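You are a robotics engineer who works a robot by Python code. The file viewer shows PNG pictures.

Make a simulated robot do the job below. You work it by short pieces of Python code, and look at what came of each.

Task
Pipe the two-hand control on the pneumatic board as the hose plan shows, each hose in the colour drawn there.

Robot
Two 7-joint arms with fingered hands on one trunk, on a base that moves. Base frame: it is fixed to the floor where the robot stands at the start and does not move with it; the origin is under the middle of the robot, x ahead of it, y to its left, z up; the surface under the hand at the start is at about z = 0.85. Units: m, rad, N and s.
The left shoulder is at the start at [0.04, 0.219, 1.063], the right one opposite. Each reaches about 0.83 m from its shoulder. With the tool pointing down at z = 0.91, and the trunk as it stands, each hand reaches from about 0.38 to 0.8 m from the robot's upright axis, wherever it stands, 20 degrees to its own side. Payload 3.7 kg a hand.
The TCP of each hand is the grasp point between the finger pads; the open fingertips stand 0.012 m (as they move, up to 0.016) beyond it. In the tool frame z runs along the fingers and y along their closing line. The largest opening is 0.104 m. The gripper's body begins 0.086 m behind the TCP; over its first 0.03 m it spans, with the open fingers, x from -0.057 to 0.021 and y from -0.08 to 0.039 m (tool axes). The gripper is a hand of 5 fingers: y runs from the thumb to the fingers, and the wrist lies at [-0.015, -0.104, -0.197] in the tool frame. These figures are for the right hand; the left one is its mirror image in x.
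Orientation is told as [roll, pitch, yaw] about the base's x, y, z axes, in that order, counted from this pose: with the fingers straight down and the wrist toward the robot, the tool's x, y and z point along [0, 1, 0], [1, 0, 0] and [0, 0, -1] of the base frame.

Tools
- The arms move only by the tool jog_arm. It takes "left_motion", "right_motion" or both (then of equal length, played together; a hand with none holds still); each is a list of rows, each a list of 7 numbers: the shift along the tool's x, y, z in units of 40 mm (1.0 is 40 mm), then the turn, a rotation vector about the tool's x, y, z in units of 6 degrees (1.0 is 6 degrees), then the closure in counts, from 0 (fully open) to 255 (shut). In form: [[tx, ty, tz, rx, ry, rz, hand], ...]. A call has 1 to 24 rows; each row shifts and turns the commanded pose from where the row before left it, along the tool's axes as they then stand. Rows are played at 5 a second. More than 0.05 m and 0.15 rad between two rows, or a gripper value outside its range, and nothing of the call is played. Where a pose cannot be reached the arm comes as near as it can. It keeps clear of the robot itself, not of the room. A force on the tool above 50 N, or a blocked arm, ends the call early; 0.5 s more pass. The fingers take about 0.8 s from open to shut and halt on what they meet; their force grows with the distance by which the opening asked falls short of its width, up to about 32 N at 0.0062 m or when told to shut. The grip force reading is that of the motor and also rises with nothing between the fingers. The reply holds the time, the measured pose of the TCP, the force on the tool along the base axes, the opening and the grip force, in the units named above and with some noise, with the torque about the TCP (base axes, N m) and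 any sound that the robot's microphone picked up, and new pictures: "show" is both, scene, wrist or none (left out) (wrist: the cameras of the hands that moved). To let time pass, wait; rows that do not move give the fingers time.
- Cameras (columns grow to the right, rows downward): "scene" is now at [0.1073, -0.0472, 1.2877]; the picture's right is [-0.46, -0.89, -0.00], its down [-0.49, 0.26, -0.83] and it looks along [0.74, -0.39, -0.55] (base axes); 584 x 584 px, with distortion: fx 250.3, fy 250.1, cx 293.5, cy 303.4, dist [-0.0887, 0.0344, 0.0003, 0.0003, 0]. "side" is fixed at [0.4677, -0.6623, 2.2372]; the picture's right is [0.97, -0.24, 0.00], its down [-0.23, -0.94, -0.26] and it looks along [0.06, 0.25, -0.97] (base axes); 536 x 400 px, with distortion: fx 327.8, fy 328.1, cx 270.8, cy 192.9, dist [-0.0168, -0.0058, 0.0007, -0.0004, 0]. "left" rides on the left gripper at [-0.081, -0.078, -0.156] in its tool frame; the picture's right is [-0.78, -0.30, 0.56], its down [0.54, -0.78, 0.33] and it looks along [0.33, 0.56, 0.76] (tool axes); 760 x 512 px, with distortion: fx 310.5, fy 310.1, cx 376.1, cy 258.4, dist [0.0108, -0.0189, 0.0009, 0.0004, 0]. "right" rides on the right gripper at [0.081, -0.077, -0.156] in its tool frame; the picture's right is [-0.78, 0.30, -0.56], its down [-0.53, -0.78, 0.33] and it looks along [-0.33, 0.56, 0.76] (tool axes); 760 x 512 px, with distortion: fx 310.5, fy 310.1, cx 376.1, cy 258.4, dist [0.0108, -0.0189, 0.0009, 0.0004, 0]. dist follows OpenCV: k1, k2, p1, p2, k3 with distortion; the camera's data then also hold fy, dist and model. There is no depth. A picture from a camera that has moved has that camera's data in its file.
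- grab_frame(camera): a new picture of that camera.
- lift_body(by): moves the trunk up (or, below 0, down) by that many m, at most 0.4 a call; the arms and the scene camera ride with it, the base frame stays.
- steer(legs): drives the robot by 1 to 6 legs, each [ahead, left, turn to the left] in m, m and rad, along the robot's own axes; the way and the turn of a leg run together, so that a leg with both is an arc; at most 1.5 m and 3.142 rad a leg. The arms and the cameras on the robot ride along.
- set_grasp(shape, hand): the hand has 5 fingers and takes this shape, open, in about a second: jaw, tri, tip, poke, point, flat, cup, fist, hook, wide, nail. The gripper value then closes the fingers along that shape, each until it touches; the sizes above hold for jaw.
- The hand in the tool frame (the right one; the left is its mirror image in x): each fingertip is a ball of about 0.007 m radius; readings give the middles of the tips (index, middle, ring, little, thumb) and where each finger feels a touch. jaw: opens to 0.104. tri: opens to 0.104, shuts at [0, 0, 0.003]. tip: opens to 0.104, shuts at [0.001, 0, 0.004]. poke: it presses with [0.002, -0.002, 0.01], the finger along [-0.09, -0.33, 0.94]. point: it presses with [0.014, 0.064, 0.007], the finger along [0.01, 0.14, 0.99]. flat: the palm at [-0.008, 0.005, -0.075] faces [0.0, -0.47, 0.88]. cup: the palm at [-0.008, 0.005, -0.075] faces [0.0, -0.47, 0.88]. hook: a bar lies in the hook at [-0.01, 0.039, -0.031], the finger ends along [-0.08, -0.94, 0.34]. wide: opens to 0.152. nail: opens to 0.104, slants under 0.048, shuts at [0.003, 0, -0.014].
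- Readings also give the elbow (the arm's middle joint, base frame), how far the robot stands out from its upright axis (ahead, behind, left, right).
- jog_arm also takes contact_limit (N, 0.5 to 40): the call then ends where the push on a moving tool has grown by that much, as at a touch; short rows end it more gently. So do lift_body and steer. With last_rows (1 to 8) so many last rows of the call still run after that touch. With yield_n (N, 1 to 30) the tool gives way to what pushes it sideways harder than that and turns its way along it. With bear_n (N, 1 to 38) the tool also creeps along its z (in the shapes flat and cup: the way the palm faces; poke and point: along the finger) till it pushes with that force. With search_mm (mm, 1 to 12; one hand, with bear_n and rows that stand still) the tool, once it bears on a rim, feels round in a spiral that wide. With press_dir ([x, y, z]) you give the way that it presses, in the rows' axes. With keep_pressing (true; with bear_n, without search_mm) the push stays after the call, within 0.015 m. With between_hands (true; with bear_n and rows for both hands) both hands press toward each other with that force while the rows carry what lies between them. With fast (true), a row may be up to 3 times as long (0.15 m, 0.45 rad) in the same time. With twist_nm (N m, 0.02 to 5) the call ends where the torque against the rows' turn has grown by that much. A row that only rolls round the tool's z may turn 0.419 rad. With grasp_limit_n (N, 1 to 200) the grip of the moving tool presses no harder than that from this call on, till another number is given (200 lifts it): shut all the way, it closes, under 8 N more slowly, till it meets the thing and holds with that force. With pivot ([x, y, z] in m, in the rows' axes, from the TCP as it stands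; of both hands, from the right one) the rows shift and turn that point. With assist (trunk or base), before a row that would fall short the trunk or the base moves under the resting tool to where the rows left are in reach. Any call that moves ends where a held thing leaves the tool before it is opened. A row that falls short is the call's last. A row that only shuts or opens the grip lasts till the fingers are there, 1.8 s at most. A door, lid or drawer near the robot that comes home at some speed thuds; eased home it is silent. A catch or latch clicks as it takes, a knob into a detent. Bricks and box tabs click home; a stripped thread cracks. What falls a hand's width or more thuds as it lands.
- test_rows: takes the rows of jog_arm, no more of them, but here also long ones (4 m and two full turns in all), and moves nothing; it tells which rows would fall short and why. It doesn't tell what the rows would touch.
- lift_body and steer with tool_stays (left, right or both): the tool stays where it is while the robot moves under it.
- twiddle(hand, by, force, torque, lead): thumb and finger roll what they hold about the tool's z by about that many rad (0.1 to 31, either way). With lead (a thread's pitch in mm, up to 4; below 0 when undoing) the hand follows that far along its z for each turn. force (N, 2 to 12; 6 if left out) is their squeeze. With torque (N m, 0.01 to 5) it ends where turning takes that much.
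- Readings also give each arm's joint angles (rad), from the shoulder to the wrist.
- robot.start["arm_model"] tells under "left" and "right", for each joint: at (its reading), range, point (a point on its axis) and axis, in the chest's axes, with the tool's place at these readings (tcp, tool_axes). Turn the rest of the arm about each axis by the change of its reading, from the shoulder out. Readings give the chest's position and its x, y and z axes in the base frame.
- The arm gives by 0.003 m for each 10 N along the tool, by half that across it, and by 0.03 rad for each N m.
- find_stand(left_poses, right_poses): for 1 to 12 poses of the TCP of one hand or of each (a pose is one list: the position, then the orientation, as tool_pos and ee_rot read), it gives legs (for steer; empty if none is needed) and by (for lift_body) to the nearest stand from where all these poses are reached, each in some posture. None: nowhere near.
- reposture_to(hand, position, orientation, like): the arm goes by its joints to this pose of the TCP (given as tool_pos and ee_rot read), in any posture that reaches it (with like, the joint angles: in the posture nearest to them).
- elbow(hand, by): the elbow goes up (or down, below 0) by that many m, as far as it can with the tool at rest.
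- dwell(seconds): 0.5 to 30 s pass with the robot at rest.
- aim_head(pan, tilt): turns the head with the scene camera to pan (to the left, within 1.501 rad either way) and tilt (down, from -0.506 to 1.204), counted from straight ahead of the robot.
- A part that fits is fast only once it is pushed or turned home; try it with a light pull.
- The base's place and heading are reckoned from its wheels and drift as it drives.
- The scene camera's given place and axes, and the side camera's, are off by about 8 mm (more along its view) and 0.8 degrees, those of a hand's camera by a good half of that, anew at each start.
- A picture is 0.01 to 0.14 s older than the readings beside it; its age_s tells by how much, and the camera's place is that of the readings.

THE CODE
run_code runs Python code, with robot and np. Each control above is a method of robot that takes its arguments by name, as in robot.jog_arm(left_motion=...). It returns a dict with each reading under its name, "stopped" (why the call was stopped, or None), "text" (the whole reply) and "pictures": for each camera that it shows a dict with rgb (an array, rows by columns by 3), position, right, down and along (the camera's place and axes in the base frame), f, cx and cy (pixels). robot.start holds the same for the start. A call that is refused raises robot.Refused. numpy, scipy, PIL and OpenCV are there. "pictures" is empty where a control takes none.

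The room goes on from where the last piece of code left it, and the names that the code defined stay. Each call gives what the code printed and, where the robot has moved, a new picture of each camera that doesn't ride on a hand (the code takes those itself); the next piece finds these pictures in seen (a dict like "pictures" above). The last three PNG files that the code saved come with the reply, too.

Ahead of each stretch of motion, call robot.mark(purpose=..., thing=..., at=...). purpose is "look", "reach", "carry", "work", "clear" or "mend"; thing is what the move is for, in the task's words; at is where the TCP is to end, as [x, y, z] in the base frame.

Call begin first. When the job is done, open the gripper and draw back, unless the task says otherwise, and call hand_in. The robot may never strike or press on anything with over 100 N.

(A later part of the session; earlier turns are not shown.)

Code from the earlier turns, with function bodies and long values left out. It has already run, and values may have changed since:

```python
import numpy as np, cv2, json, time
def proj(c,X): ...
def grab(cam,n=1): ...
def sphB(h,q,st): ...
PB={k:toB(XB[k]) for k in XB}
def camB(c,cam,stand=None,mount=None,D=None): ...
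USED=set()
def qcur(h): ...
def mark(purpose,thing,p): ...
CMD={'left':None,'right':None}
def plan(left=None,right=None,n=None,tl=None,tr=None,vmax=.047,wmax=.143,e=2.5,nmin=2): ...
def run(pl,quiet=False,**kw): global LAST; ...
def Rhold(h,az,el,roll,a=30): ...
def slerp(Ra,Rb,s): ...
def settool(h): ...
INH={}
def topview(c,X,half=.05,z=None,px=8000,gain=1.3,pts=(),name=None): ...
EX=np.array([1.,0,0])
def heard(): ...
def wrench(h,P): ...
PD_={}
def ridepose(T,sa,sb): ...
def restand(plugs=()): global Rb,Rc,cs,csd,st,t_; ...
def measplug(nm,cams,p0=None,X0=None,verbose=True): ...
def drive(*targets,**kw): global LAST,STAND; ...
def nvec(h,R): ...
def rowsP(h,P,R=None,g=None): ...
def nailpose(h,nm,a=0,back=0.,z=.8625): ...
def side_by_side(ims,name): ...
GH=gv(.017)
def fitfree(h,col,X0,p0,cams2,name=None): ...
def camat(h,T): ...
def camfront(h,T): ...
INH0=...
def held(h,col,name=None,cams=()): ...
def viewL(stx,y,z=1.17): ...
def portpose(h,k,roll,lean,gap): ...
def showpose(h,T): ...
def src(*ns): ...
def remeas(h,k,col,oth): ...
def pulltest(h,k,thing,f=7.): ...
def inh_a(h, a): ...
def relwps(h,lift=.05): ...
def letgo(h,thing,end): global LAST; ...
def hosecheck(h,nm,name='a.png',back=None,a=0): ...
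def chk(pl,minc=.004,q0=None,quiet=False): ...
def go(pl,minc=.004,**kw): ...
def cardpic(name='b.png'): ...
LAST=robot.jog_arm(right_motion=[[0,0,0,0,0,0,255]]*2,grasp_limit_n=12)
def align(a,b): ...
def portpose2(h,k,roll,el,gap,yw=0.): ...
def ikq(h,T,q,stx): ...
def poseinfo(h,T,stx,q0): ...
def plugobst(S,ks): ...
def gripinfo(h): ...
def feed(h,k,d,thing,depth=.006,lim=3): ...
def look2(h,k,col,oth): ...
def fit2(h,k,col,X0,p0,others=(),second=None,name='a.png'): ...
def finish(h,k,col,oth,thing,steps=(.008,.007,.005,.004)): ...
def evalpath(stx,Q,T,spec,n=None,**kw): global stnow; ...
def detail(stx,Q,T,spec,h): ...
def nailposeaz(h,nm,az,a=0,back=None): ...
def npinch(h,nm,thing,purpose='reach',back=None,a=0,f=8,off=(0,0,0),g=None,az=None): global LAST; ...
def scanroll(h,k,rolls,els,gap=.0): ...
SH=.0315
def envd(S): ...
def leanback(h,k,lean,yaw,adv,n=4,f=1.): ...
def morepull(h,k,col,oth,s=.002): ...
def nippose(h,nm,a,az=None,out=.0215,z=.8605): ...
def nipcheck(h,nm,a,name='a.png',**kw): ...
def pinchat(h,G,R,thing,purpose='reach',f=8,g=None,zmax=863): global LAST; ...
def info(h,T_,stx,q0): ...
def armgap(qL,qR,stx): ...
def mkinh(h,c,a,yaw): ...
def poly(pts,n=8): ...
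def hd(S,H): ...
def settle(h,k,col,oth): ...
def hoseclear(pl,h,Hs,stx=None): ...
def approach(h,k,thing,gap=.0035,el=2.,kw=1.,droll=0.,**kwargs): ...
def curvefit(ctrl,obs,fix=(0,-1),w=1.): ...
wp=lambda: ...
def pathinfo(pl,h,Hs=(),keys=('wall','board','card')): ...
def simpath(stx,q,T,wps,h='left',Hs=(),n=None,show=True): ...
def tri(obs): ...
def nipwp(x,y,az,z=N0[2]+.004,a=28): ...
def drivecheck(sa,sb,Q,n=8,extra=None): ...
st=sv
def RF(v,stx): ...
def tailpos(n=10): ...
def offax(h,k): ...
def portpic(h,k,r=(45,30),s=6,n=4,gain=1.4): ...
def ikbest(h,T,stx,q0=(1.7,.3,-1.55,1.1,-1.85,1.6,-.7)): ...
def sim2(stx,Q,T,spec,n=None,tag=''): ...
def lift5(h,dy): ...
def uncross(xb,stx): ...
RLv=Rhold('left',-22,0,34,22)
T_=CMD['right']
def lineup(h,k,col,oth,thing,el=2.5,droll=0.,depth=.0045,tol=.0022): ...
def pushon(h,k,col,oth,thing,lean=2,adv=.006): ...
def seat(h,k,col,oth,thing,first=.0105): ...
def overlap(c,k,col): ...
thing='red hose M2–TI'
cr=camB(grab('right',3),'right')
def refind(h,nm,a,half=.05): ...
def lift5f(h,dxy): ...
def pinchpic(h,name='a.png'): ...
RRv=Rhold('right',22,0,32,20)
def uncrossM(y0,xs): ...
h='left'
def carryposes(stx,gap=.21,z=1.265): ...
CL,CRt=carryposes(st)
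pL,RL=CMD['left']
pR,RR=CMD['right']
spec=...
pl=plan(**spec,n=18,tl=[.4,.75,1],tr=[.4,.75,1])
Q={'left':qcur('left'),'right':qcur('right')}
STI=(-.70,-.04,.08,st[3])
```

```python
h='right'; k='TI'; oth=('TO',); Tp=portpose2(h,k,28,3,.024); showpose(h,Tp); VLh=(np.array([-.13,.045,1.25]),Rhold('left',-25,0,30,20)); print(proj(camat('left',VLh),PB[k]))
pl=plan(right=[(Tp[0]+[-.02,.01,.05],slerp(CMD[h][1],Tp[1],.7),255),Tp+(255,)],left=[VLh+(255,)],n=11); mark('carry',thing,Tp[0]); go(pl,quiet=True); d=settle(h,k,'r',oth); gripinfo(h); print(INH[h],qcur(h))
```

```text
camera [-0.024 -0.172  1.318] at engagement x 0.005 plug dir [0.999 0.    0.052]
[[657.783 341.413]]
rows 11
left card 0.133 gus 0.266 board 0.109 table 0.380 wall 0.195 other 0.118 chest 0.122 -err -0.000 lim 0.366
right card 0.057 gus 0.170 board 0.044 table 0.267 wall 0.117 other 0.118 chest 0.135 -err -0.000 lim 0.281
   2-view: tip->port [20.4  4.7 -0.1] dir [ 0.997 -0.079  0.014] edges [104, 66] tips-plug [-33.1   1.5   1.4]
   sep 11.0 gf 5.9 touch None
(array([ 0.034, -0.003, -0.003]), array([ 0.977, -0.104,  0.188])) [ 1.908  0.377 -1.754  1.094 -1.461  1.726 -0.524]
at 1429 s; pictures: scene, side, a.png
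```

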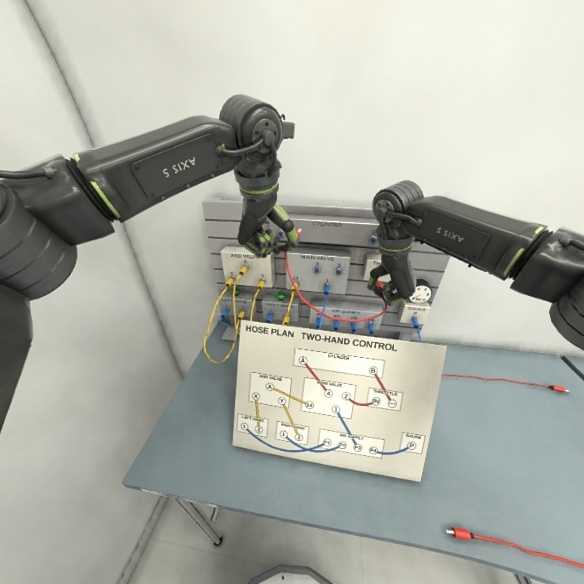

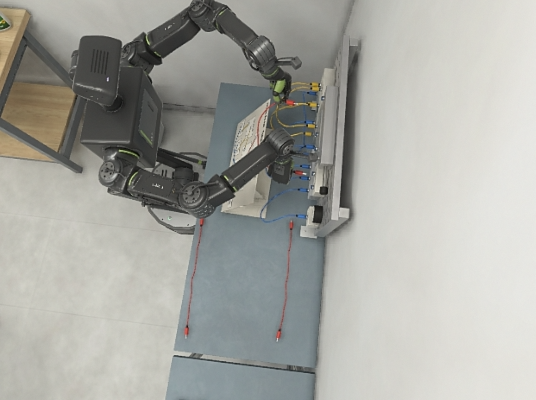

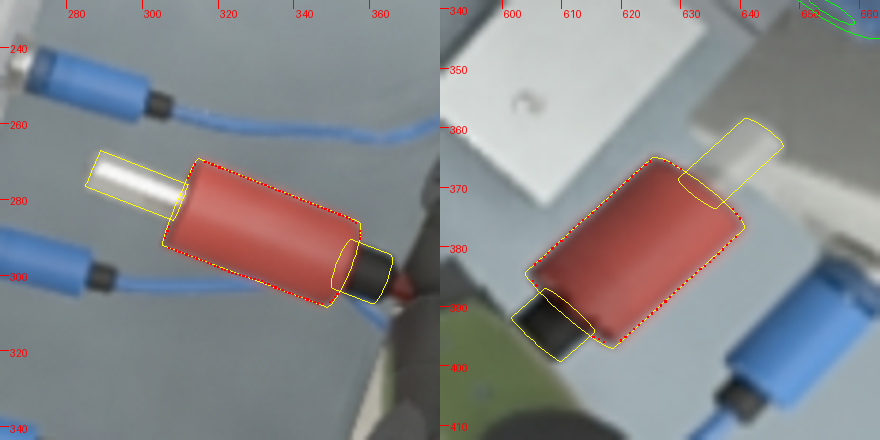

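```python
approach(h,k,thing,el=2.5,gap=.0045); d=settle(h,k,'r',oth); print(wrench(h,PB[k]),qcur(h))
```

```text
camera [-0.011 -0.169  1.317] at engagement x -0.002 plug dir [ 0.999 -0.     0.044]
rows 3
right card 0.062 gus 0.171 board 0.038 table 0.265 wall 0.105 other 0.120 chest 0.135 -err -0.000 lim 0.302
   2-view: tip->port [ 6.1 -0.6  1.5] dir [ 1.    -0.006  0.027] edges [104, 63] tips-plug [-32.5   0.3   1.6]
(array([-0.8,  0. ,  0.3]), array([-0.002,  0.037,  0.016])) [ 1.895  0.363 -1.756  1.052 -1.494  1.688 -0.625]
at 1430 s; pictures: scene, side, a.png
```

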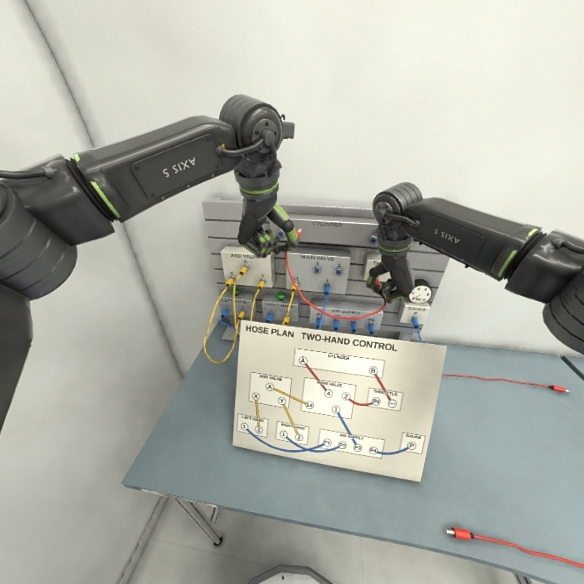

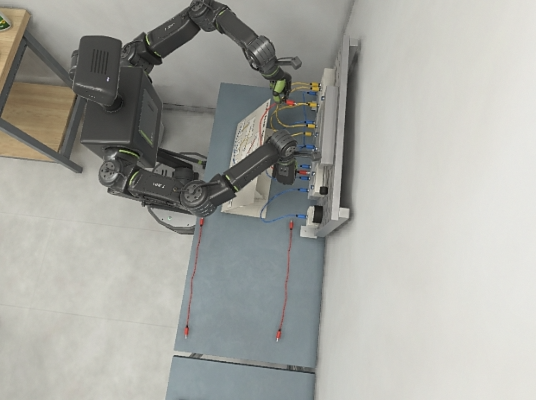

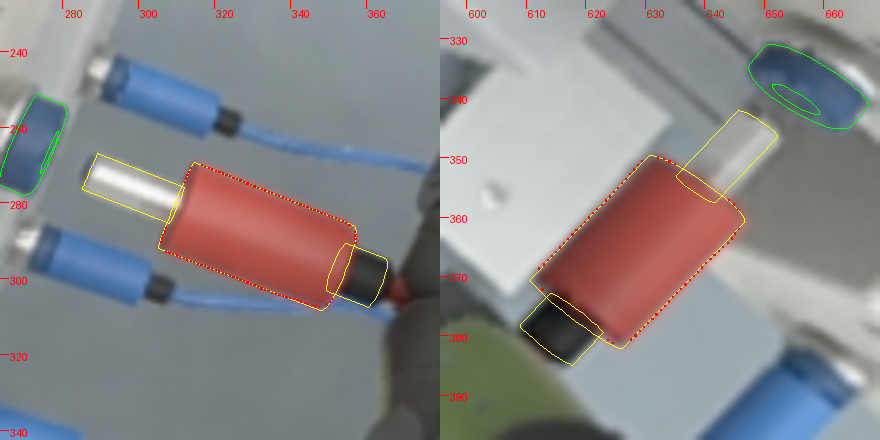

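```python
feed(h,k,d*np.array([1,.8,.8]),thing,depth=.0045); print(LAST['stopped'])
if CMD[h] is None: settool(h)
d=look2(h,k,'r',oth); print(camfront(h,CMD[h]),offax(h,k)*1000)
```

```text
None
   2-view: tip->port [-3.  -0.3 -0.1] dir [1.    0.008 0.03 ] edges [101, 66] tips-plug [-29.6  -0.4   1.9]
   (array([-2. , -0.4,  0. ]), array([-0.05 , -0.001,  0.023]))
   sep 10.8 gf 8.8 touch None
[-0.002 -0.167  1.319] [-0.276  1.172]
at 1433 s; pictures: scene, side, a.png
```

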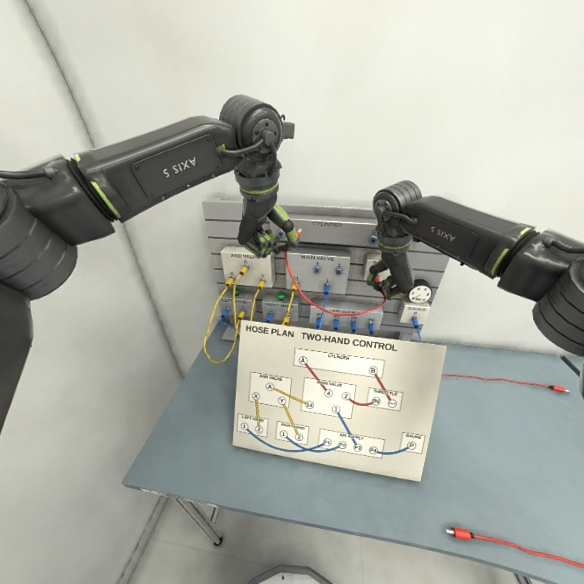

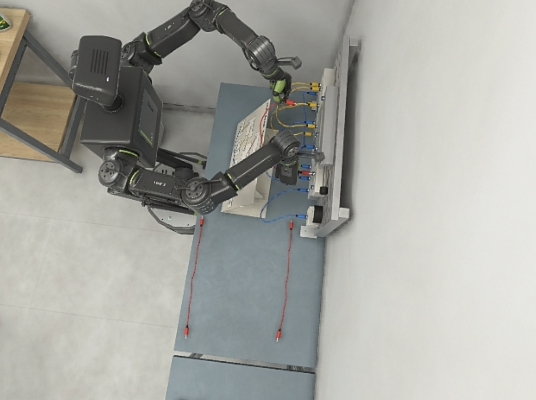

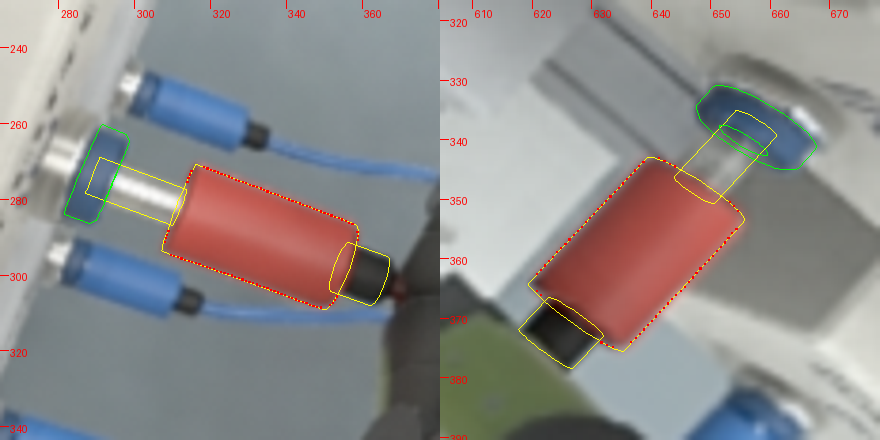

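```python
d=pushon(h,k,'r',oth,thing,lean=2,adv=.005)
if d[0]<-.005 and np.abs(offax(h,k)).max()<.0035 and fit2.p[0]>.995: seat(h,k,'r',oth,thing)
```

```text
rows 4
right card 0.082 gus 0.178 board 0.035 table 0.267 wall 0.095 other 0.119 chest 0.130 -err -0.000 lim 0.327
None []
   2-view: tip->port [-6.6 -0.2  0. ] dir [1.    0.008 0.006] edges [101, 67] tips-plug [-30.3   0.9   1.3]
   (array([-3.2, -0.3, -1.1]), array([ 0.019, -0.092,  0.003]))
   sep 9.8 gf 23.8 touch None
[-0.002 -0.168  1.321] tips off axis [0.8 1.1]
['heard: snap']
   2-view: tip->port [-12.9  -0.5  -0.5] dir [1.    0.012 0.028] edges [102, 64] tips-plug [-29.2  -0.6   1.6]
   (array([-10.6,  -0.8,  -0.7]), array([-0.   , -0.078,  0.02 ]))
   sep 8.2 gf 24.1 touch None
   pull [7.2 0.5 0.2] []
   2-view: tip->port [-12.8  -0.6  -0.3] dir [0.999 0.026 0.035] edges [100, 63] tips-plug [-33.8  -1.5   0.4]
   (array([7.2, 0.5, 0.2]), array([ 0.003,  0.043, -0.029]))
   sep 9.2 gf 24.6 touch None
TI HOLDS
at 1437 s; pictures: scene, side, a.png
```

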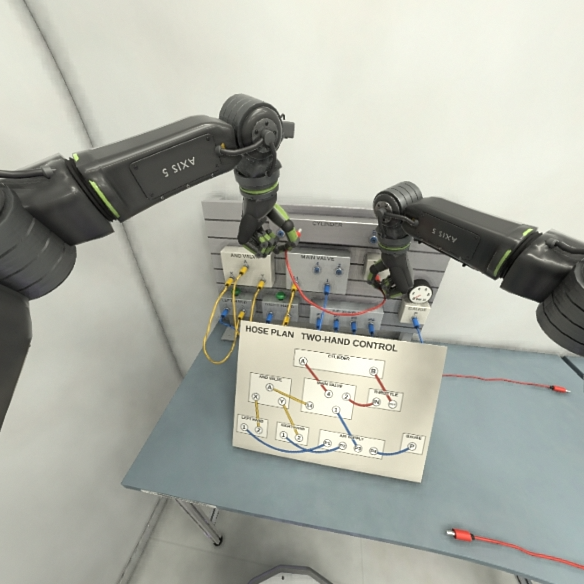

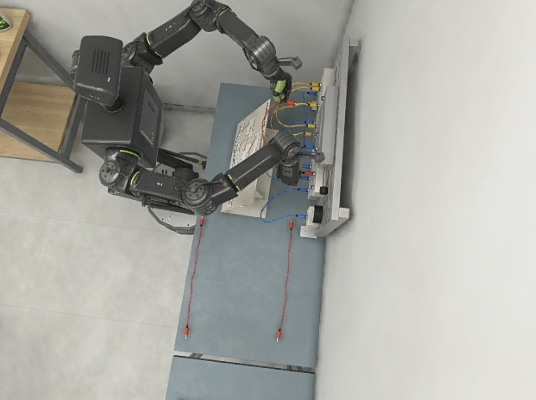

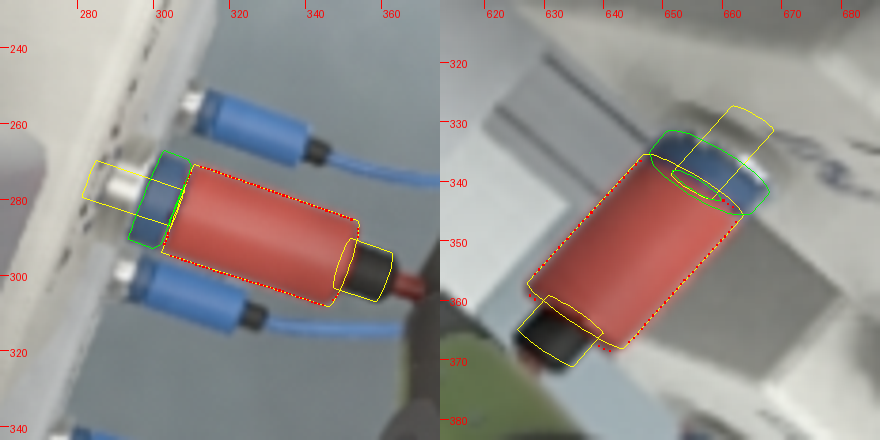

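```python
VR=(np.array([-.125,-.33,1.26]),Rhold('right',28,0,25,22)); print(proj(camat('right',VR),PB['M2'])); letgo('right',thing,VR[0]); p,R=CMD['right']; n_=nvec('right',R)
go(plan(right=[(p+n_*.012,R,GH),(p+n_*.05-EX*.012,R,GH),VR+(GH,)],n=11),quiet=True)
mark('carry',thing+', other end (base shift)',CMD['left'][0]); drive((-.695,-.2,-.15),tool_stays='both'); restand(); settool('left'); settool('right'); gripinfo('left'); print(qcur('left'),qcur('right'))
h='left'; k='M2'; oth=('M4',); cr=camB(grab('right',5),'right'); print(proj(cr,CMD[h][0])); T_=CMD[h]; X,p_=fitfree(h,'r',T_[0]+T_[1]@INH[h][0],T_[1]@INH[h][1],[cr],'a.png')
```

```text
[[ 42.203 397.909]]
rows 11
right card 0.089 gus 0.184 board 0.010 table 0.272 wall 0.093 other 0.124 chest 0.130 -err -0.000 lim 0.249
stand [-0.692 -0.201 -0.153  1.228] None []
  stand fit n 17 shift [-1.5  0.5 -1.3] rms 0.07
  st [-0.694 -0.199 -0.154  1.228]
   sep 13.2 gf 6.9 touch None
[ 2.147  0.969 -1.646  1.459 -1.491  1.759 -1.194] [ 2.084  0.279 -1.628  1.148 -1.457  1.606 -1.141]
[[385.333 252.413]]
Traceback (most recent call last):
  File "code531", line 4, in <module>
    h='left'; k='M2'; oth=('M4',); cr=camB(grab('right',5),'right'); print(proj(cr,CMD[h][0])); T_=CMD[h]; X,p_=fitfree(h,'r',T_[0]+T_[1]@INH[h][0],T_[1]@INH[h][1],[cr],'a.png')
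                                                                                                                ~~~~~~~^^^^^^^^^^^^^^^^^^^^^^^^^^^^^^^^^^^^^^^^^^^^^^^^^^^^^^^^^^
  File "code252", line 6, in fitfree
    if cams2: X,p=fitplug(cs_,X,p,col,prior=lambda X,p:pr(X,p)*2,verbose=False)
                  ~~~~~~~^^^^^^^^^^^^^^^^^^^^^^^^^^^^^^^^^^^^^^^^^^^^^^^^^^^^^^
IndexError: index -1 is out of bounds for axis 0 with size 0
at 1446 s; pictures: scene, side
```

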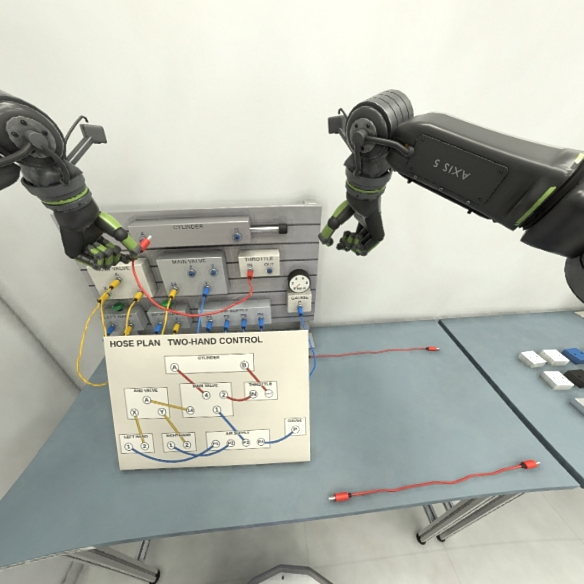

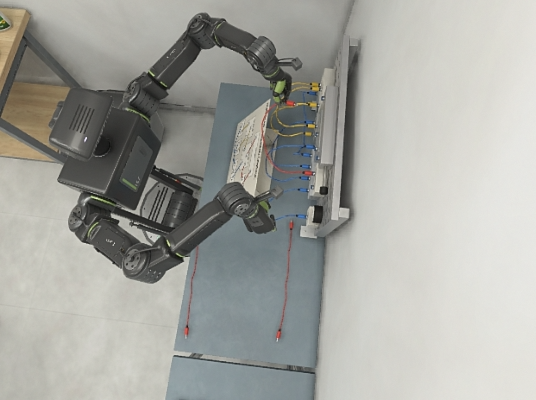

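```python
cs=camB(grab('scene',6),'scene'); T_=CMD[h]; X,p_=fitfree(h,'r',T_[0]+T_[1]@INH[h][0],T_[1]@INH[h][1],[cs],'a.png')
for ro in (22,32):
    for el in (6,10,14):
        Tp=portpose2(h,k,ro,el,-.003); q,e=ikbest(h,Tp,st); d_=envd(sphB(h,q,st)); print(ro,el,camfront(h,Tp),'board %.3f'%d_['board'],e.round(3),q.round(2))
```

```text
plug in tool [-33.2  -6.7  -7.6] a -8.0 yaw -10.7 boot end - pads [-8.3 -1.1  4.9] [119, 19]
22 6 [ 0.041 -0.064  1.299] board -0.008 0.0 [ 1.86  0.25 -1.82  0.57 -1.45  1.93 -1.05]
22 10 [ 0.03  -0.065  1.301] board -0.003 0.0 [ 1.79  0.34 -1.56  0.76 -1.68  1.95 -0.93]
22 14 [ 0.019 -0.066  1.302] board 0.006 0.0 [ 1.78  0.41 -1.55  0.9  -1.7   1.9  -0.84]
32 6 [ 0.041 -0.039  1.297] board -0.010 0.0 [ 1.77  0.36 -1.5   0.64 -1.58  1.95 -1.05]
32 10 [ 0.03  -0.04   1.299] board -0.005 0.0 [ 1.76  0.43 -1.49  0.81 -1.6   1.89 -0.96]
32 14 [ 0.019 -0.041  1.301] board 0.005 0.0 [ 1.75  0.49 -1.48  0.94 -1.63  1.84 -0.88]
at 1446 s; pictures: a.png
```

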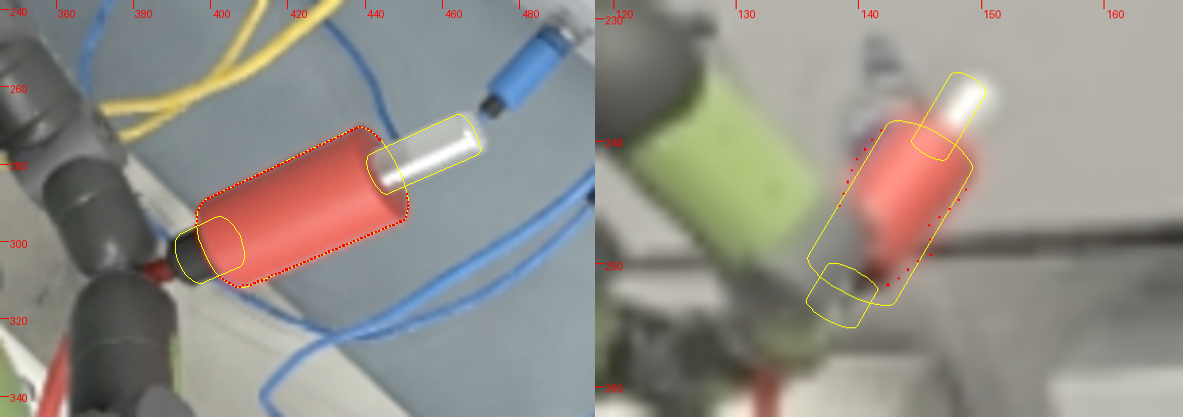

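```python
Tp=portpose2(h,k,27,16,.022); showpose(h,Tp)
pl=plan(left=[(Tp[0]+[-.025,.025,.06],slerp(CMD[h][1],Tp[1],.6),255),Tp+(255,)],n=11); mark('carry',thing+', other end',Tp[0]); go(pl,quiet=True); d=settle(h,k,'r',oth); gripinfo(h); print(INH[h],qcur(h),np.degrees(np.arctan2(INH[h][1][2],-INH[h][1][0])))
```

```text
camera [-0.011 -0.054  1.302] at engagement x 0.016 plug dir [0.961 0.    0.276]
rows 11
left card 0.056 gus 0.182 board 0.026 table 0.259 wall 0.102 other 0.181 chest 0.158 -err -0.000 lim 0.248
   2-view: tip->port [18.9 -5.   7.2] dir [0.993 0.103 0.057] edges [115, 57] tips-plug [-29.9  -0.1  -0.4]
   sep 13.2 gf 6.0 touch None
(array([-0.034, -0.004, -0.007]), array([-1.   ,  0.006,  0.013])) [ 1.894  0.55  -1.74   1.164 -1.484  1.756 -0.728] 0.7633866637894587
at 1449 s; pictures: scene, side, a.png
```

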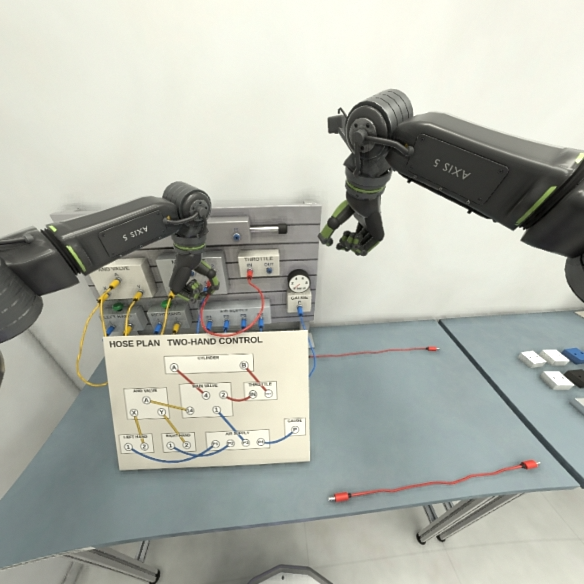

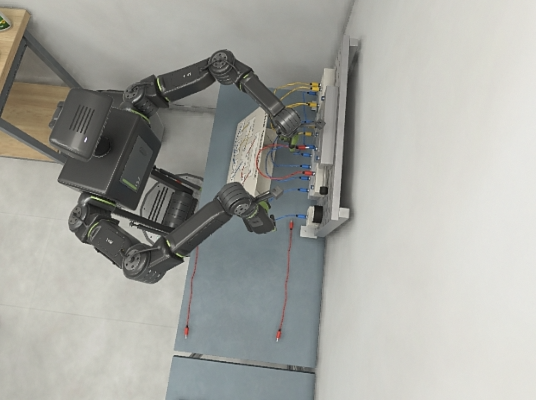

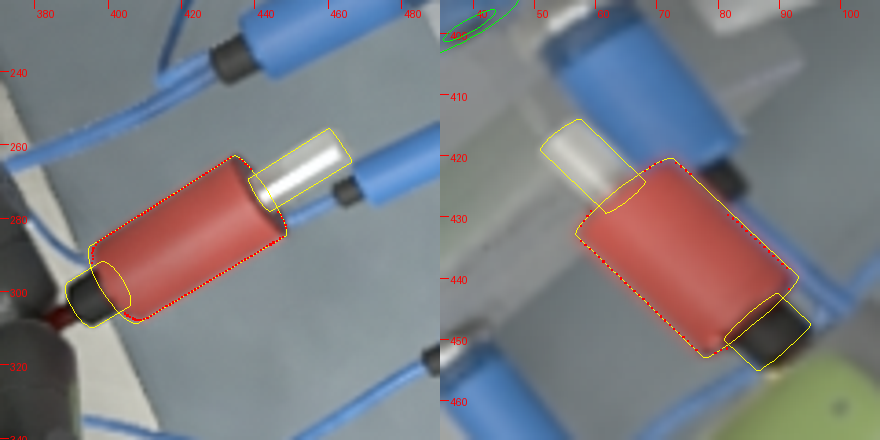

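```python
approach(h,k,thing,el=8,gap=.0045); d=settle(h,k,'r',oth); print(wrench(h,PB[k]),qcur(h))
```

```text
camera [-0.009 -0.062  1.31 ] at engagement x 0.001 plug dir [0.99  0.    0.139]
rows 3
left card 0.063 gus 0.183 board 0.030 table 0.260 wall 0.101 other 0.182 chest 0.159 -err -0.000 lim 0.287
   2-view: tip->port [ 4.  -0.1 -0.1] dir [ 0.987 -0.002  0.159] edges [113, 58] tips-plug [-30.8   3.8  -2.2]
(array([0. , 0.2, 0.5]), array([ 0.014,  0.058, -0.024])) [ 1.895  0.565 -1.744  1.187 -1.553  1.679 -0.819]
at 1451 s; pictures: scene, side, a.png
```

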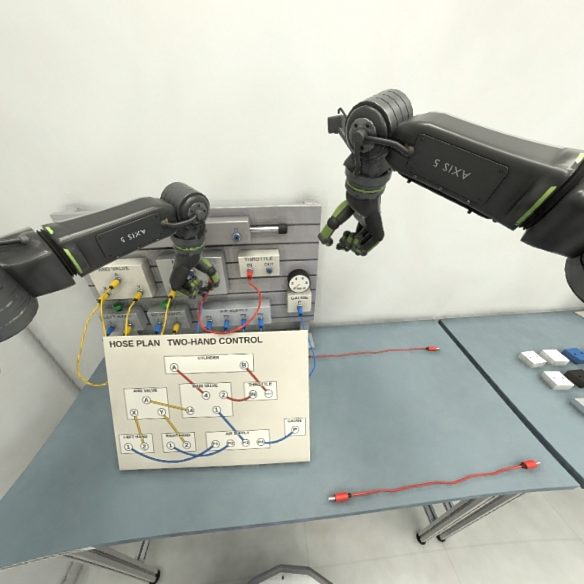

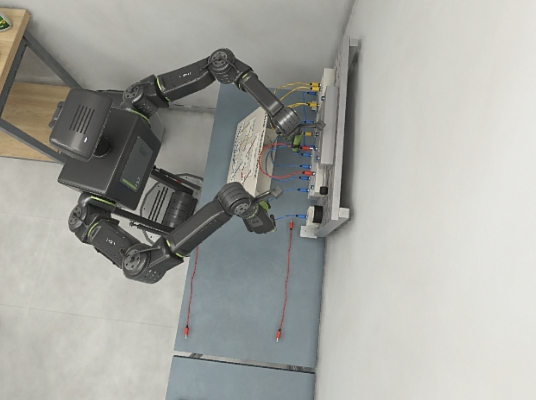

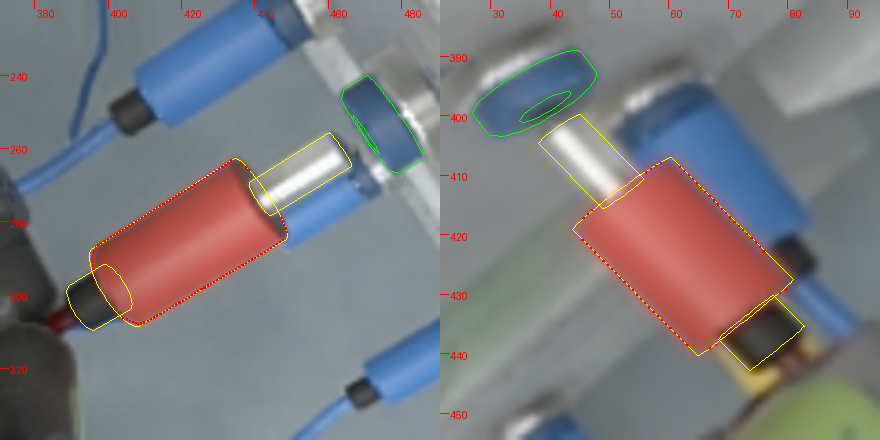

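```python
feed(h,k,d,thing,depth=.0045); print(LAST['stopped'])
if CMD[h] is None: settool(h)
d=look2(h,k,'r',oth); print(camfront(h,CMD[h]),offax(h,k)*1000)
```

```text
STOPPED stopped in row 7 (left hand): the force on the tool changed by as much as was asked; the commanded pose now lies on the row's line, as far along as the tool got
  ! left joints allow a turn about the tool's z of: [1.92, -0.698]
  ! stopped in row 7 (left hand): the force on the tool changed by as much as was asked; the commanded pose now lies on the row's line, as far along as the tool got
l p [ -56.1  -64.5 1128.2] F [-3.  -1.2 -0.3] T [ 0.05 -0.02  0.  ] w 0.0000 gf 9 q [ 1.89  0.55 -1.74  1.14 -1.56  1.68 -0.84] sw 98 dev [-2.6 -1.9 -1.5] 0.1deg
stopped in row 7 (left hand): the force on the tool changed by as much as was asked; the commanded pose now lies on the row's line, as far along as the tool got
   2-view: tip->port [-2.2 -0.3  0.4] dir [0.989 0.009 0.147] edges [107, 63] tips-plug [-29.6   3.5  -1.3]
   (array([-3. , -1.2, -0.3]), array([0.033, 0.013, 0.064]))
   sep 13.2 gf 9.1 touch None
[-0.003 -0.061  1.312] [ 3.538 -5.465]
at 1453 s; pictures: scene, side, a.png
```

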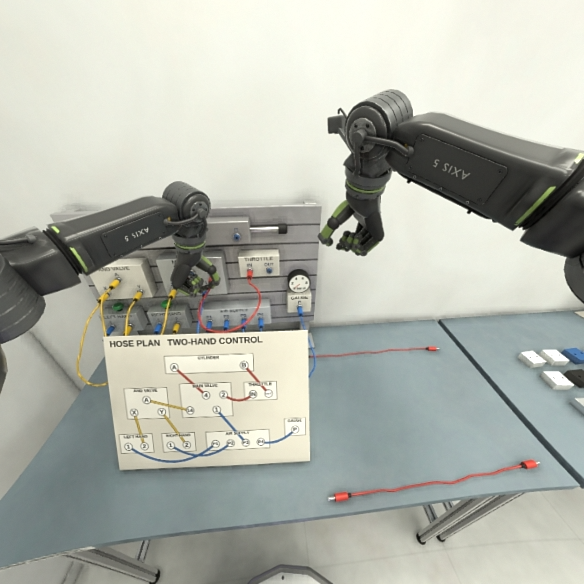

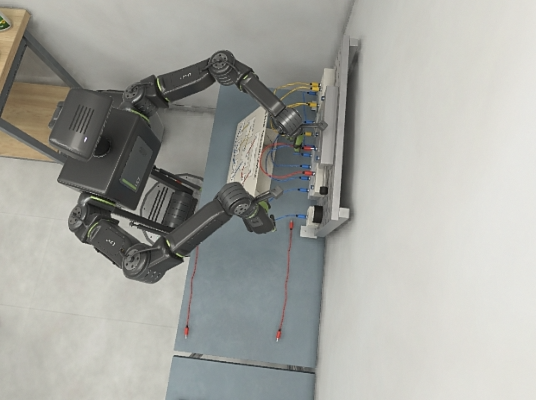

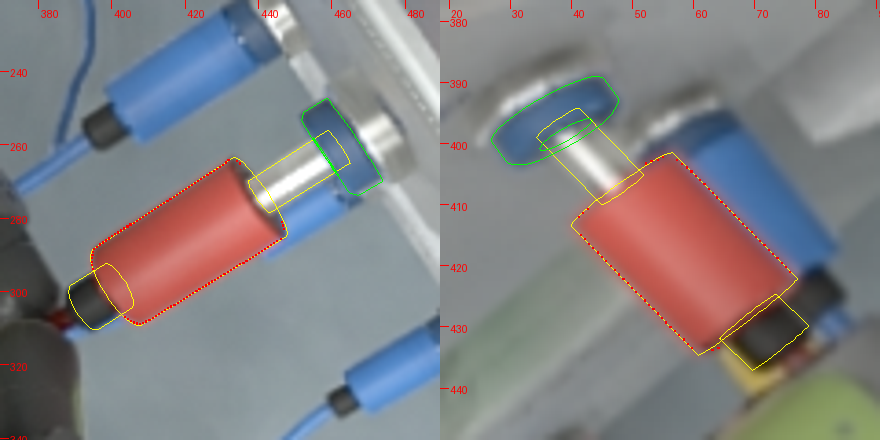

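```python
mark('work',thing+' into M2',CMD[h][0]+[.005,0,.006]); p,R=CMD[h]; run(rowsP(h,[p+np.array([.0055*s,-.001*s,.0058*min(1,1.25*s)]) for s in (.2,.4,.6,.8,1)]),quiet=True); print(heard()); d=look2(h,k,'r',oth); print(camfront(h,CMD[h]),offax(h,k)*1000)
```

```text
[]
   2-view: tip->port [-5.9 -0.3  0. ] dir [0.999 0.034 0.024] edges [104, 66] tips-plug [-29.7   2.2   0.4]
   (array([-2.9,  0.2, -0.4]), array([ 0.011, -0.062, -0.022]))
   sep 12.8 gf 14.1 touch None
[ 0.003 -0.062  1.317] [ 1.613 -0.228]
at 1454 s; pictures: scene, side, a.png
```

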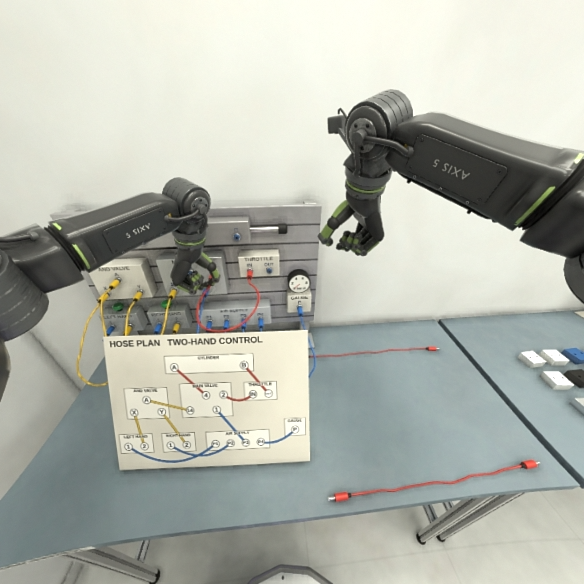

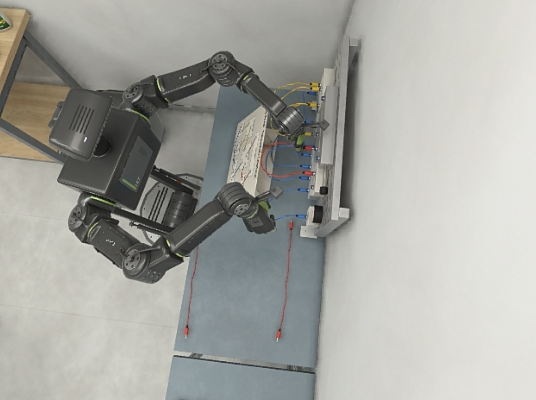

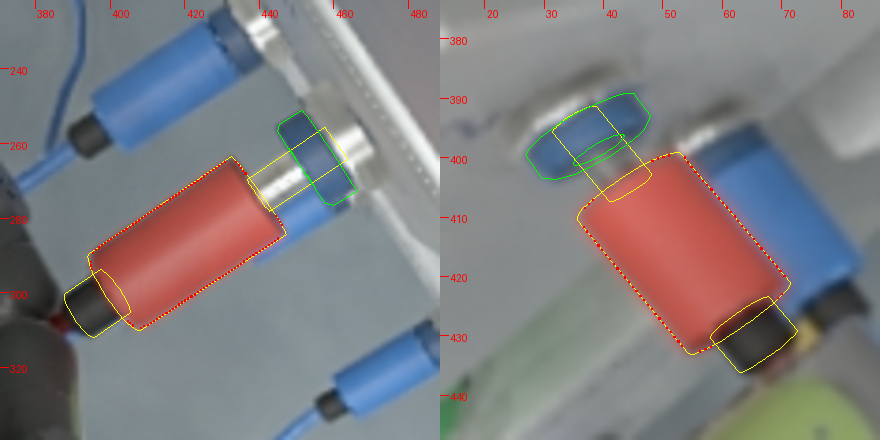

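```python
d=pushon(h,k,'r',oth,thing,lean=3,adv=.002)
```

```text
rows 4
left card 0.088 gus 0.195 board 0.024 table 0.269 wall 0.091 other 0.186 chest 0.155 -err -0.000 lim 0.330
None []
   2-view: tip->port [-6.3 -0.1  0.1] dir [ 0.999  0.023 -0.022] edges [103, 67] tips-plug [-29.    2.9   1.6]
   (array([-4.6, -0.3,  0.4]), array([-0.033,  0.027,  0.019]))
   sep 12.8 gf 24.1 touch None
[-0.003 -0.06   1.32 ] tips off axis [2.4 2.2]
at 1455 s; pictures: scene, side, a.png
```

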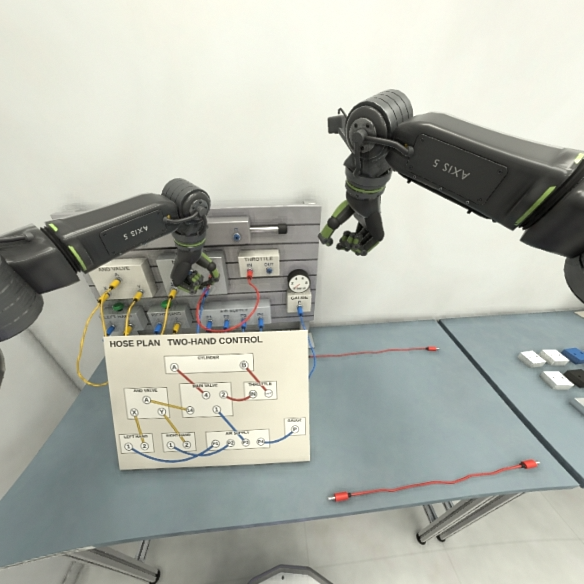

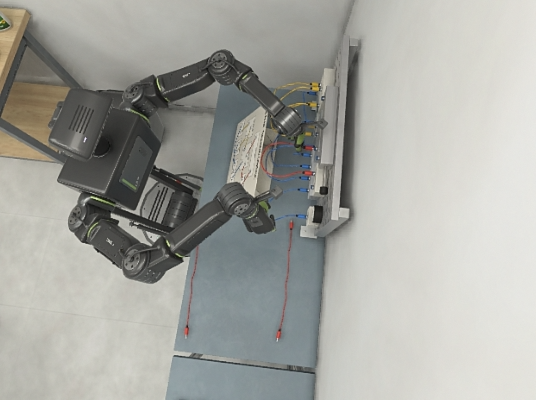

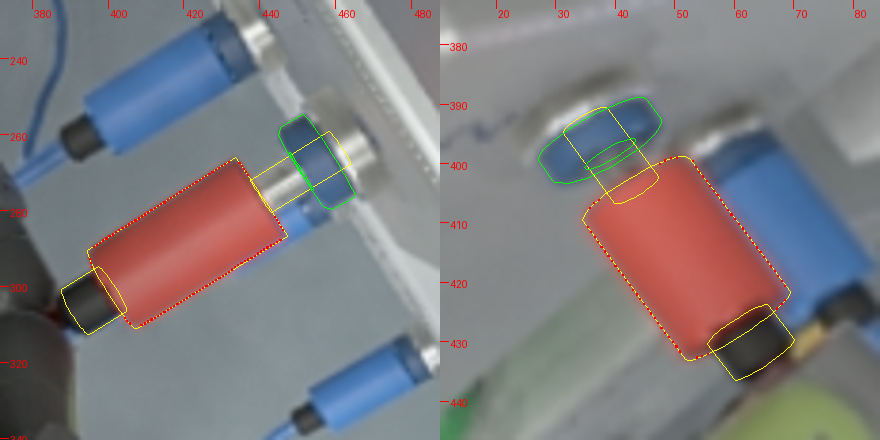

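```python
ok=seat(h,k,'r',oth,thing,first=.0095); print(ok,USED)
```

```text
['heard: snap']
   2-view: tip->port [-12.5  -0.6   0.5] dir [0.999 0.037 0.038] edges [101, 66] tips-plug [-26.3   3.6   1.3]
   (array([-12.9,   1.2,  -0.4]), array([-0.005, -0.024, -0.065]))
   sep 12.8 gf 24.4 touch [[-0.0088, -0.0023, -0.0122], None, None, None, None]
   pull [6.3 0.5 2. ] []
   2-view: tip->port [-12.5  -0.5   0.2] dir [0.999 0.027 0.035] edges [105, 66] tips-plug [-33.    1.8   0.9]
   (array([6.3, 0.5, 2. ]), array([-0.008,  0.14 , -0.02 ]))
   sep 11.9 gf 21.5 touch None
M2 HOLDS
True {'P4', 'R1', 'TI', 'M1', 'AY', 'P2', 'AA', 'M14', 'L1', 'M2', 'L2', 'P3', 'AX', 'P1', 'GP', 'R2'}
at 1458 s; pictures: scene, side, a.png
```

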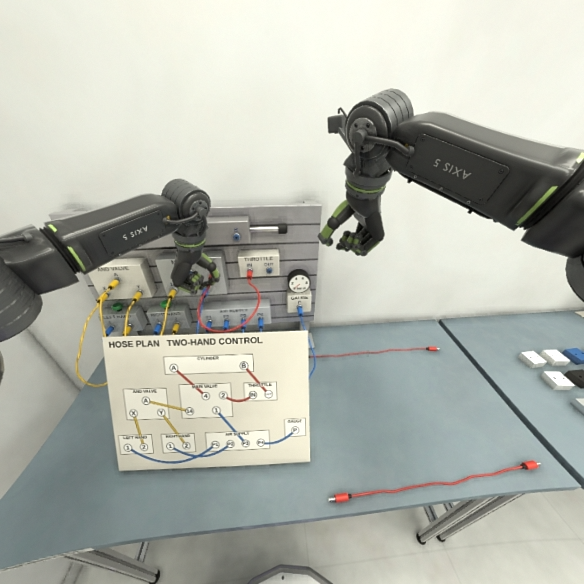

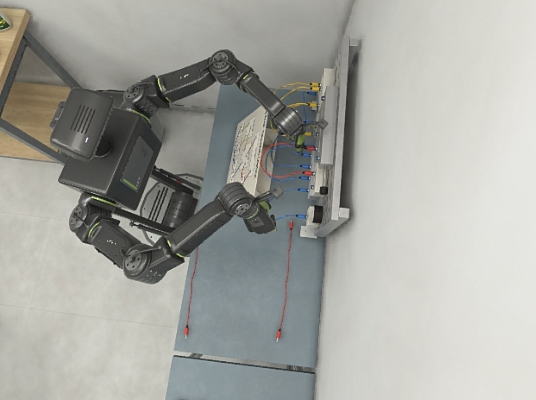

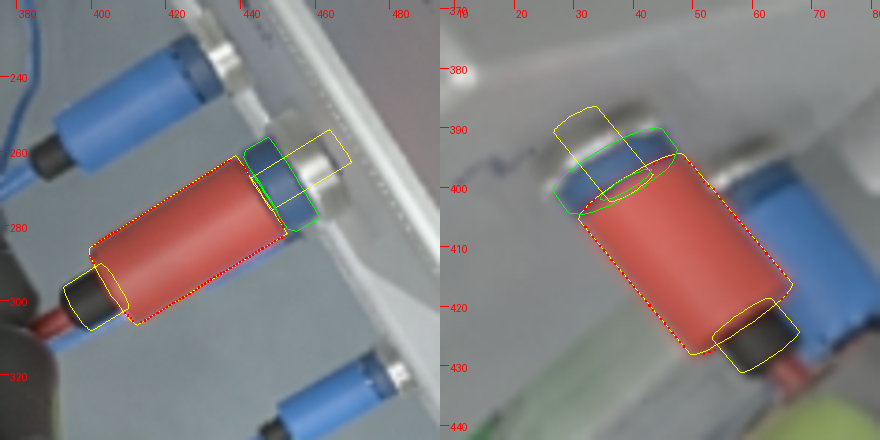

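```python
cs=camB(grab('scene',3),'scene'); csd=camB(grab('side',3),'side')
for nm in ('r1a','r1b','r3b'):
    try: measplug(nm,[cs,csd])
    except Exception as e: print(nm,e)
print({x:(CMD[x][0].round(3) if CMD[x] is not None else None) for x in CMD}, qcur('left').round(2), qcur('right').round(2))
print(INH0); print(RLv.round(2),RRv.round(2))
topview(csd,np.array([-.2,-.4,.85]),.5,z=.856,px=900).save('a.png') if hasattr(topview(csd,np.array([-.2,-.4,.85]),.5,z=.856,px=900),'save') else print(type(topview(csd,np.array([-.2,-.4,.85]),.5,z=.856,px=900)))
```

```text
r1a Residuals are not finite in the initial point.
r1b [-406.2 -764.8  857. ] az -84.4 moved 1.2
r3b [ -44.5 -736.4  857. ] az -98.8 moved 0.5
{'left': array([-0.049, -0.064,  1.135]), 'right': array([-0.13 , -0.331,  1.26 ])} [ 1.9   0.55 -1.74  1.16 -1.58  1.66 -0.8 ] [ 2.09  0.28 -1.63  1.16 -1.46  1.61 -1.14]
{'left': (array([-0.033, -0.001, -0.006]), array([-0.99 ,  0.   ,  0.139])), 'right': (array([ 0.033, -0.001, -0.007]), array([0.99 , 0.   , 0.139]))}
[[-0.94  0.31  0.15]
 [ 0.15  0.77 -0.62]
 [-0.31 -0.56 -0.77]] [[ 0.94  0.32  0.13]
 [ 0.18 -0.79  0.59]
 [ 0.29 -0.53 -0.8 ]]
at 1458 s; pictures: a.png
```

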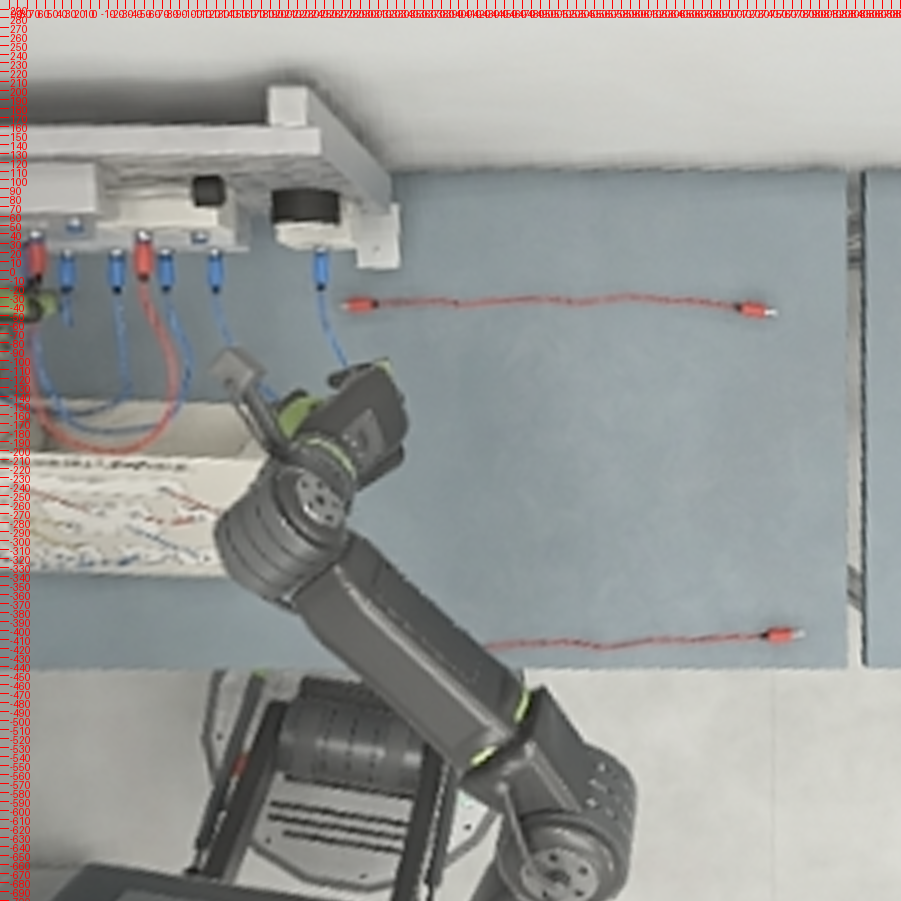

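```python
try: measplug('r1a',[cs])
except Exception as e: print(e)
print(PB['r1a'],PD_['r1a'],PB['r1b'],PD_['r1b'])
import itertools
JR=None
try: print([ (round(j['range'][0],2),round(j['range'][1],2)) for j in robot.start['arm_model']['left']['joints']])
except Exception as e: print(robot.start['arm_model']['left'].keys())
def limm(h,q):
    return q
for a in (10,14):
  for sx,sy,shd in itertools.product((-.78,-.82,-.86),(-.50,-.55,-.60),(0,)):
    stx=(sx,sy,shd,st[3]); out=[]
    Q={}
    for h_,nm in (('left','r1a'),('right','r1b')):
        T=nailpose(h_,nm,a=a,back=SH); q,e=ikbest(h_,T,stx); Q[h_]=q; d_=envd(sphB(h_,q,stx)); out.append('%s e%.3f card %.3f gus %.3f q%s'%(h_[0],np.max(np.abs(e)),d_['card'],d_['gus'],q.round(2)))
    print(a,sx,sy,' | '.join(out),'gap %.3f'%armgap(Q['left'],Q['right'],stx))
```

```text
r1a [-420. -330.  857.] az 91.8 moved 0.0
[-0.42  -0.33   0.857] [-0.032  0.999  0.   ] [-0.406 -0.765  0.857] [ 0.098 -0.995  0.   ]
dict_keys(['at', 'range', 'point', 'axis', 'slides', 'tcp', 'tool_axes'])
10 -0.78 -0.5 l e0.000 card 0.064 gus 0.079 q[ 1.2   0.42 -1.64  1.44 -1.38  1.75  1.15] | r e0.000 card 0.343 gus 0.394 q[ 1.23  0.63 -1.68  1.5  -1.46  1.8   0.88] gap 0.154
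10 -0.78 -0.55 l e0.000 card 0.064 gus 0.079 q[ 1.21  0.55 -1.65  1.5  -1.4   1.76  1.07] | r e0.000 card 0.344 gus 0.396 q[ 1.22  0.5  -1.67  1.47 -1.44  1.8   0.97] gap 0.154
10 -0.78 -0.6 l e0.000 card 0.064 gus 0.079 q[ 1.22  0.67 -1.67  1.53 -1.42  1.77  0.98] | r e0.000 card 0.345 gus 0.397 q[ 1.21  0.37 -1.66  1.4  -1.42  1.8   1.03] gap 0.154
10 -0.82 -0.5 l e0.000 card 0.064 gus 0.079 q[ 1.22  0.34 -1.62  1.23 -1.39  1.8   1.02] | r e0.000 card 0.341 gus 0.392 q[ 1.2   0.54 -1.59  1.3  -1.53  1.88  0.77] gap 0.150
10 -0.82 -0.55 l e0.000 card 0.064 gus 0.079 q[ 1.22  0.47 -1.64  1.3  -1.41  1.81  0.96] | r e0.000 card 0.342 gus 0.394 q[ 1.24  0.42 -1.66  1.26 -1.45  1.84  0.84] gap 0.150
10 -0.82 -0.6 l e0.000 card 0.064 gus 0.079 q[ 1.23  0.58 -1.65  1.33 -1.43  1.81  0.87] | r e0.000 card 0.343 gus 0.395 q[ 1.23  0.3  -1.65  1.19 -1.43  1.84  0.9 ] gap 0.150
10 -0.86 -0.5 l e0.000 card 0.064 gus 0.079 q[ 1.24  0.24 -1.62  0.98 -1.42  1.85  0.87] | r e0.000 card 0.339 gus 0.390 q[ 1.22  0.43 -1.58  1.06 -1.56  1.91  0.63] gap 0.146
10 -0.86 -0.55 l e0.000 card 0.064 gus 0.079 q[ 1.24  0.36 -1.62  1.05 -1.43  1.85  0.82] | r e0.000 card 0.340 gus 0.391 q[ 1.25  0.32 -1.65  1.01 -1.48  1.88  0.69] gap 0.147
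10 -0.86 -0.6 l e0.000 card 0.064 gus 0.079 q[ 1.24  0.47 -1.63  1.09 -1.45  1.86  0.74] | r e0.000 card 0.340 gus 0.392 q[ 1.25  0.19 -1.64  0.93 -1.46  1.88  0.74] gap 0.146
14 -0.78 -0.5 l e0.000 card 0.069 gus 0.089 q[ 1.21  0.38 -1.67  1.41 -1.38  1.78  1.19] | r e0.000 card 0.331 gus 0.382 q[ 1.25  0.59 -1.72  1.5  -1.47  1.82  0.93] gap 0.129
14 -0.78 -0.55 l e0.000 card 0.069 gus 0.089 q[ 1.22  0.51 -1.69  1.48 -1.4   1.78  1.12] | r e0.000 card 0.332 gus 0.383 q[ 1.24  0.47 -1.71  1.45 -1.45  1.82  1.02] gap 0.130
14 -0.78 -0.6 l e0.000 card 0.069 gus 0.089 q[ 1.23  0.63 -1.7   1.51 -1.43  1.79  1.03] | r e0.000 card 0.333 gus 0.384 q[ 1.23  0.34 -1.69  1.38 -1.42  1.82  1.08] gap 0.129
14 -0.82 -0.5 l e0.000 card 0.069 gus 0.089 q[ 1.23  0.3  -1.66  1.2  -1.4   1.83  1.06] | r e0.000 card 0.329 gus 0.380 q[ 1.26  0.51 -1.7   1.29 -1.49  1.85  0.81] gap 0.126
14 -0.82 -0.55 l e0.000 card 0.069 gus 0.090 q[ 1.24  0.43 -1.67  1.27 -1.41  1.83  1.  ] | r e0.000 card 0.330 gus 0.381 q[ 1.25  0.39 -1.69  1.25 -1.46  1.86  0.89] gap 0.126
14 -0.82 -0.6 l e0.000 card 0.069 gus 0.090 q[ 1.25  0.54 -1.68  1.31 -1.44  1.83  0.92] | r e0.000 card 0.331 gus 0.382 q[ 1.24  0.26 -1.68  1.17 -1.44  1.86  0.94] gap 0.125
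14 -0.86 -0.5 l e0.000 card 0.069 gus 0.089 q[ 1.25  0.2  -1.65  0.94 -1.42  1.87  0.9 ] | r e0.000 card 0.327 gus 0.378 q[ 1.27  0.4  -1.69  1.05 -1.52  1.88  0.67] gap 0.122
14 -0.86 -0.55 l e0.000 card 0.069 gus 0.089 q[ 1.25  0.33 -1.66  1.03 -1.44  1.87  0.85] | r e0.000 card 0.328 gus 0.379 q[ 1.26  0.28 -1.69  0.99 -1.49  1.89  0.73] gap 0.122
14 -0.86 -0.6 l e0.000 card 0.069 gus 0.089 q[ 1.26  0.44 -1.67  1.07 -1.46  1.87  0.78] | r e0.000 card 0.328 gus 0.379 q[ 1.26  0.15 -1.68  0.9  -1.47  1.89  0.77] gap 0.122
at 1458 s; pictures: none, as the robot has not moved
```

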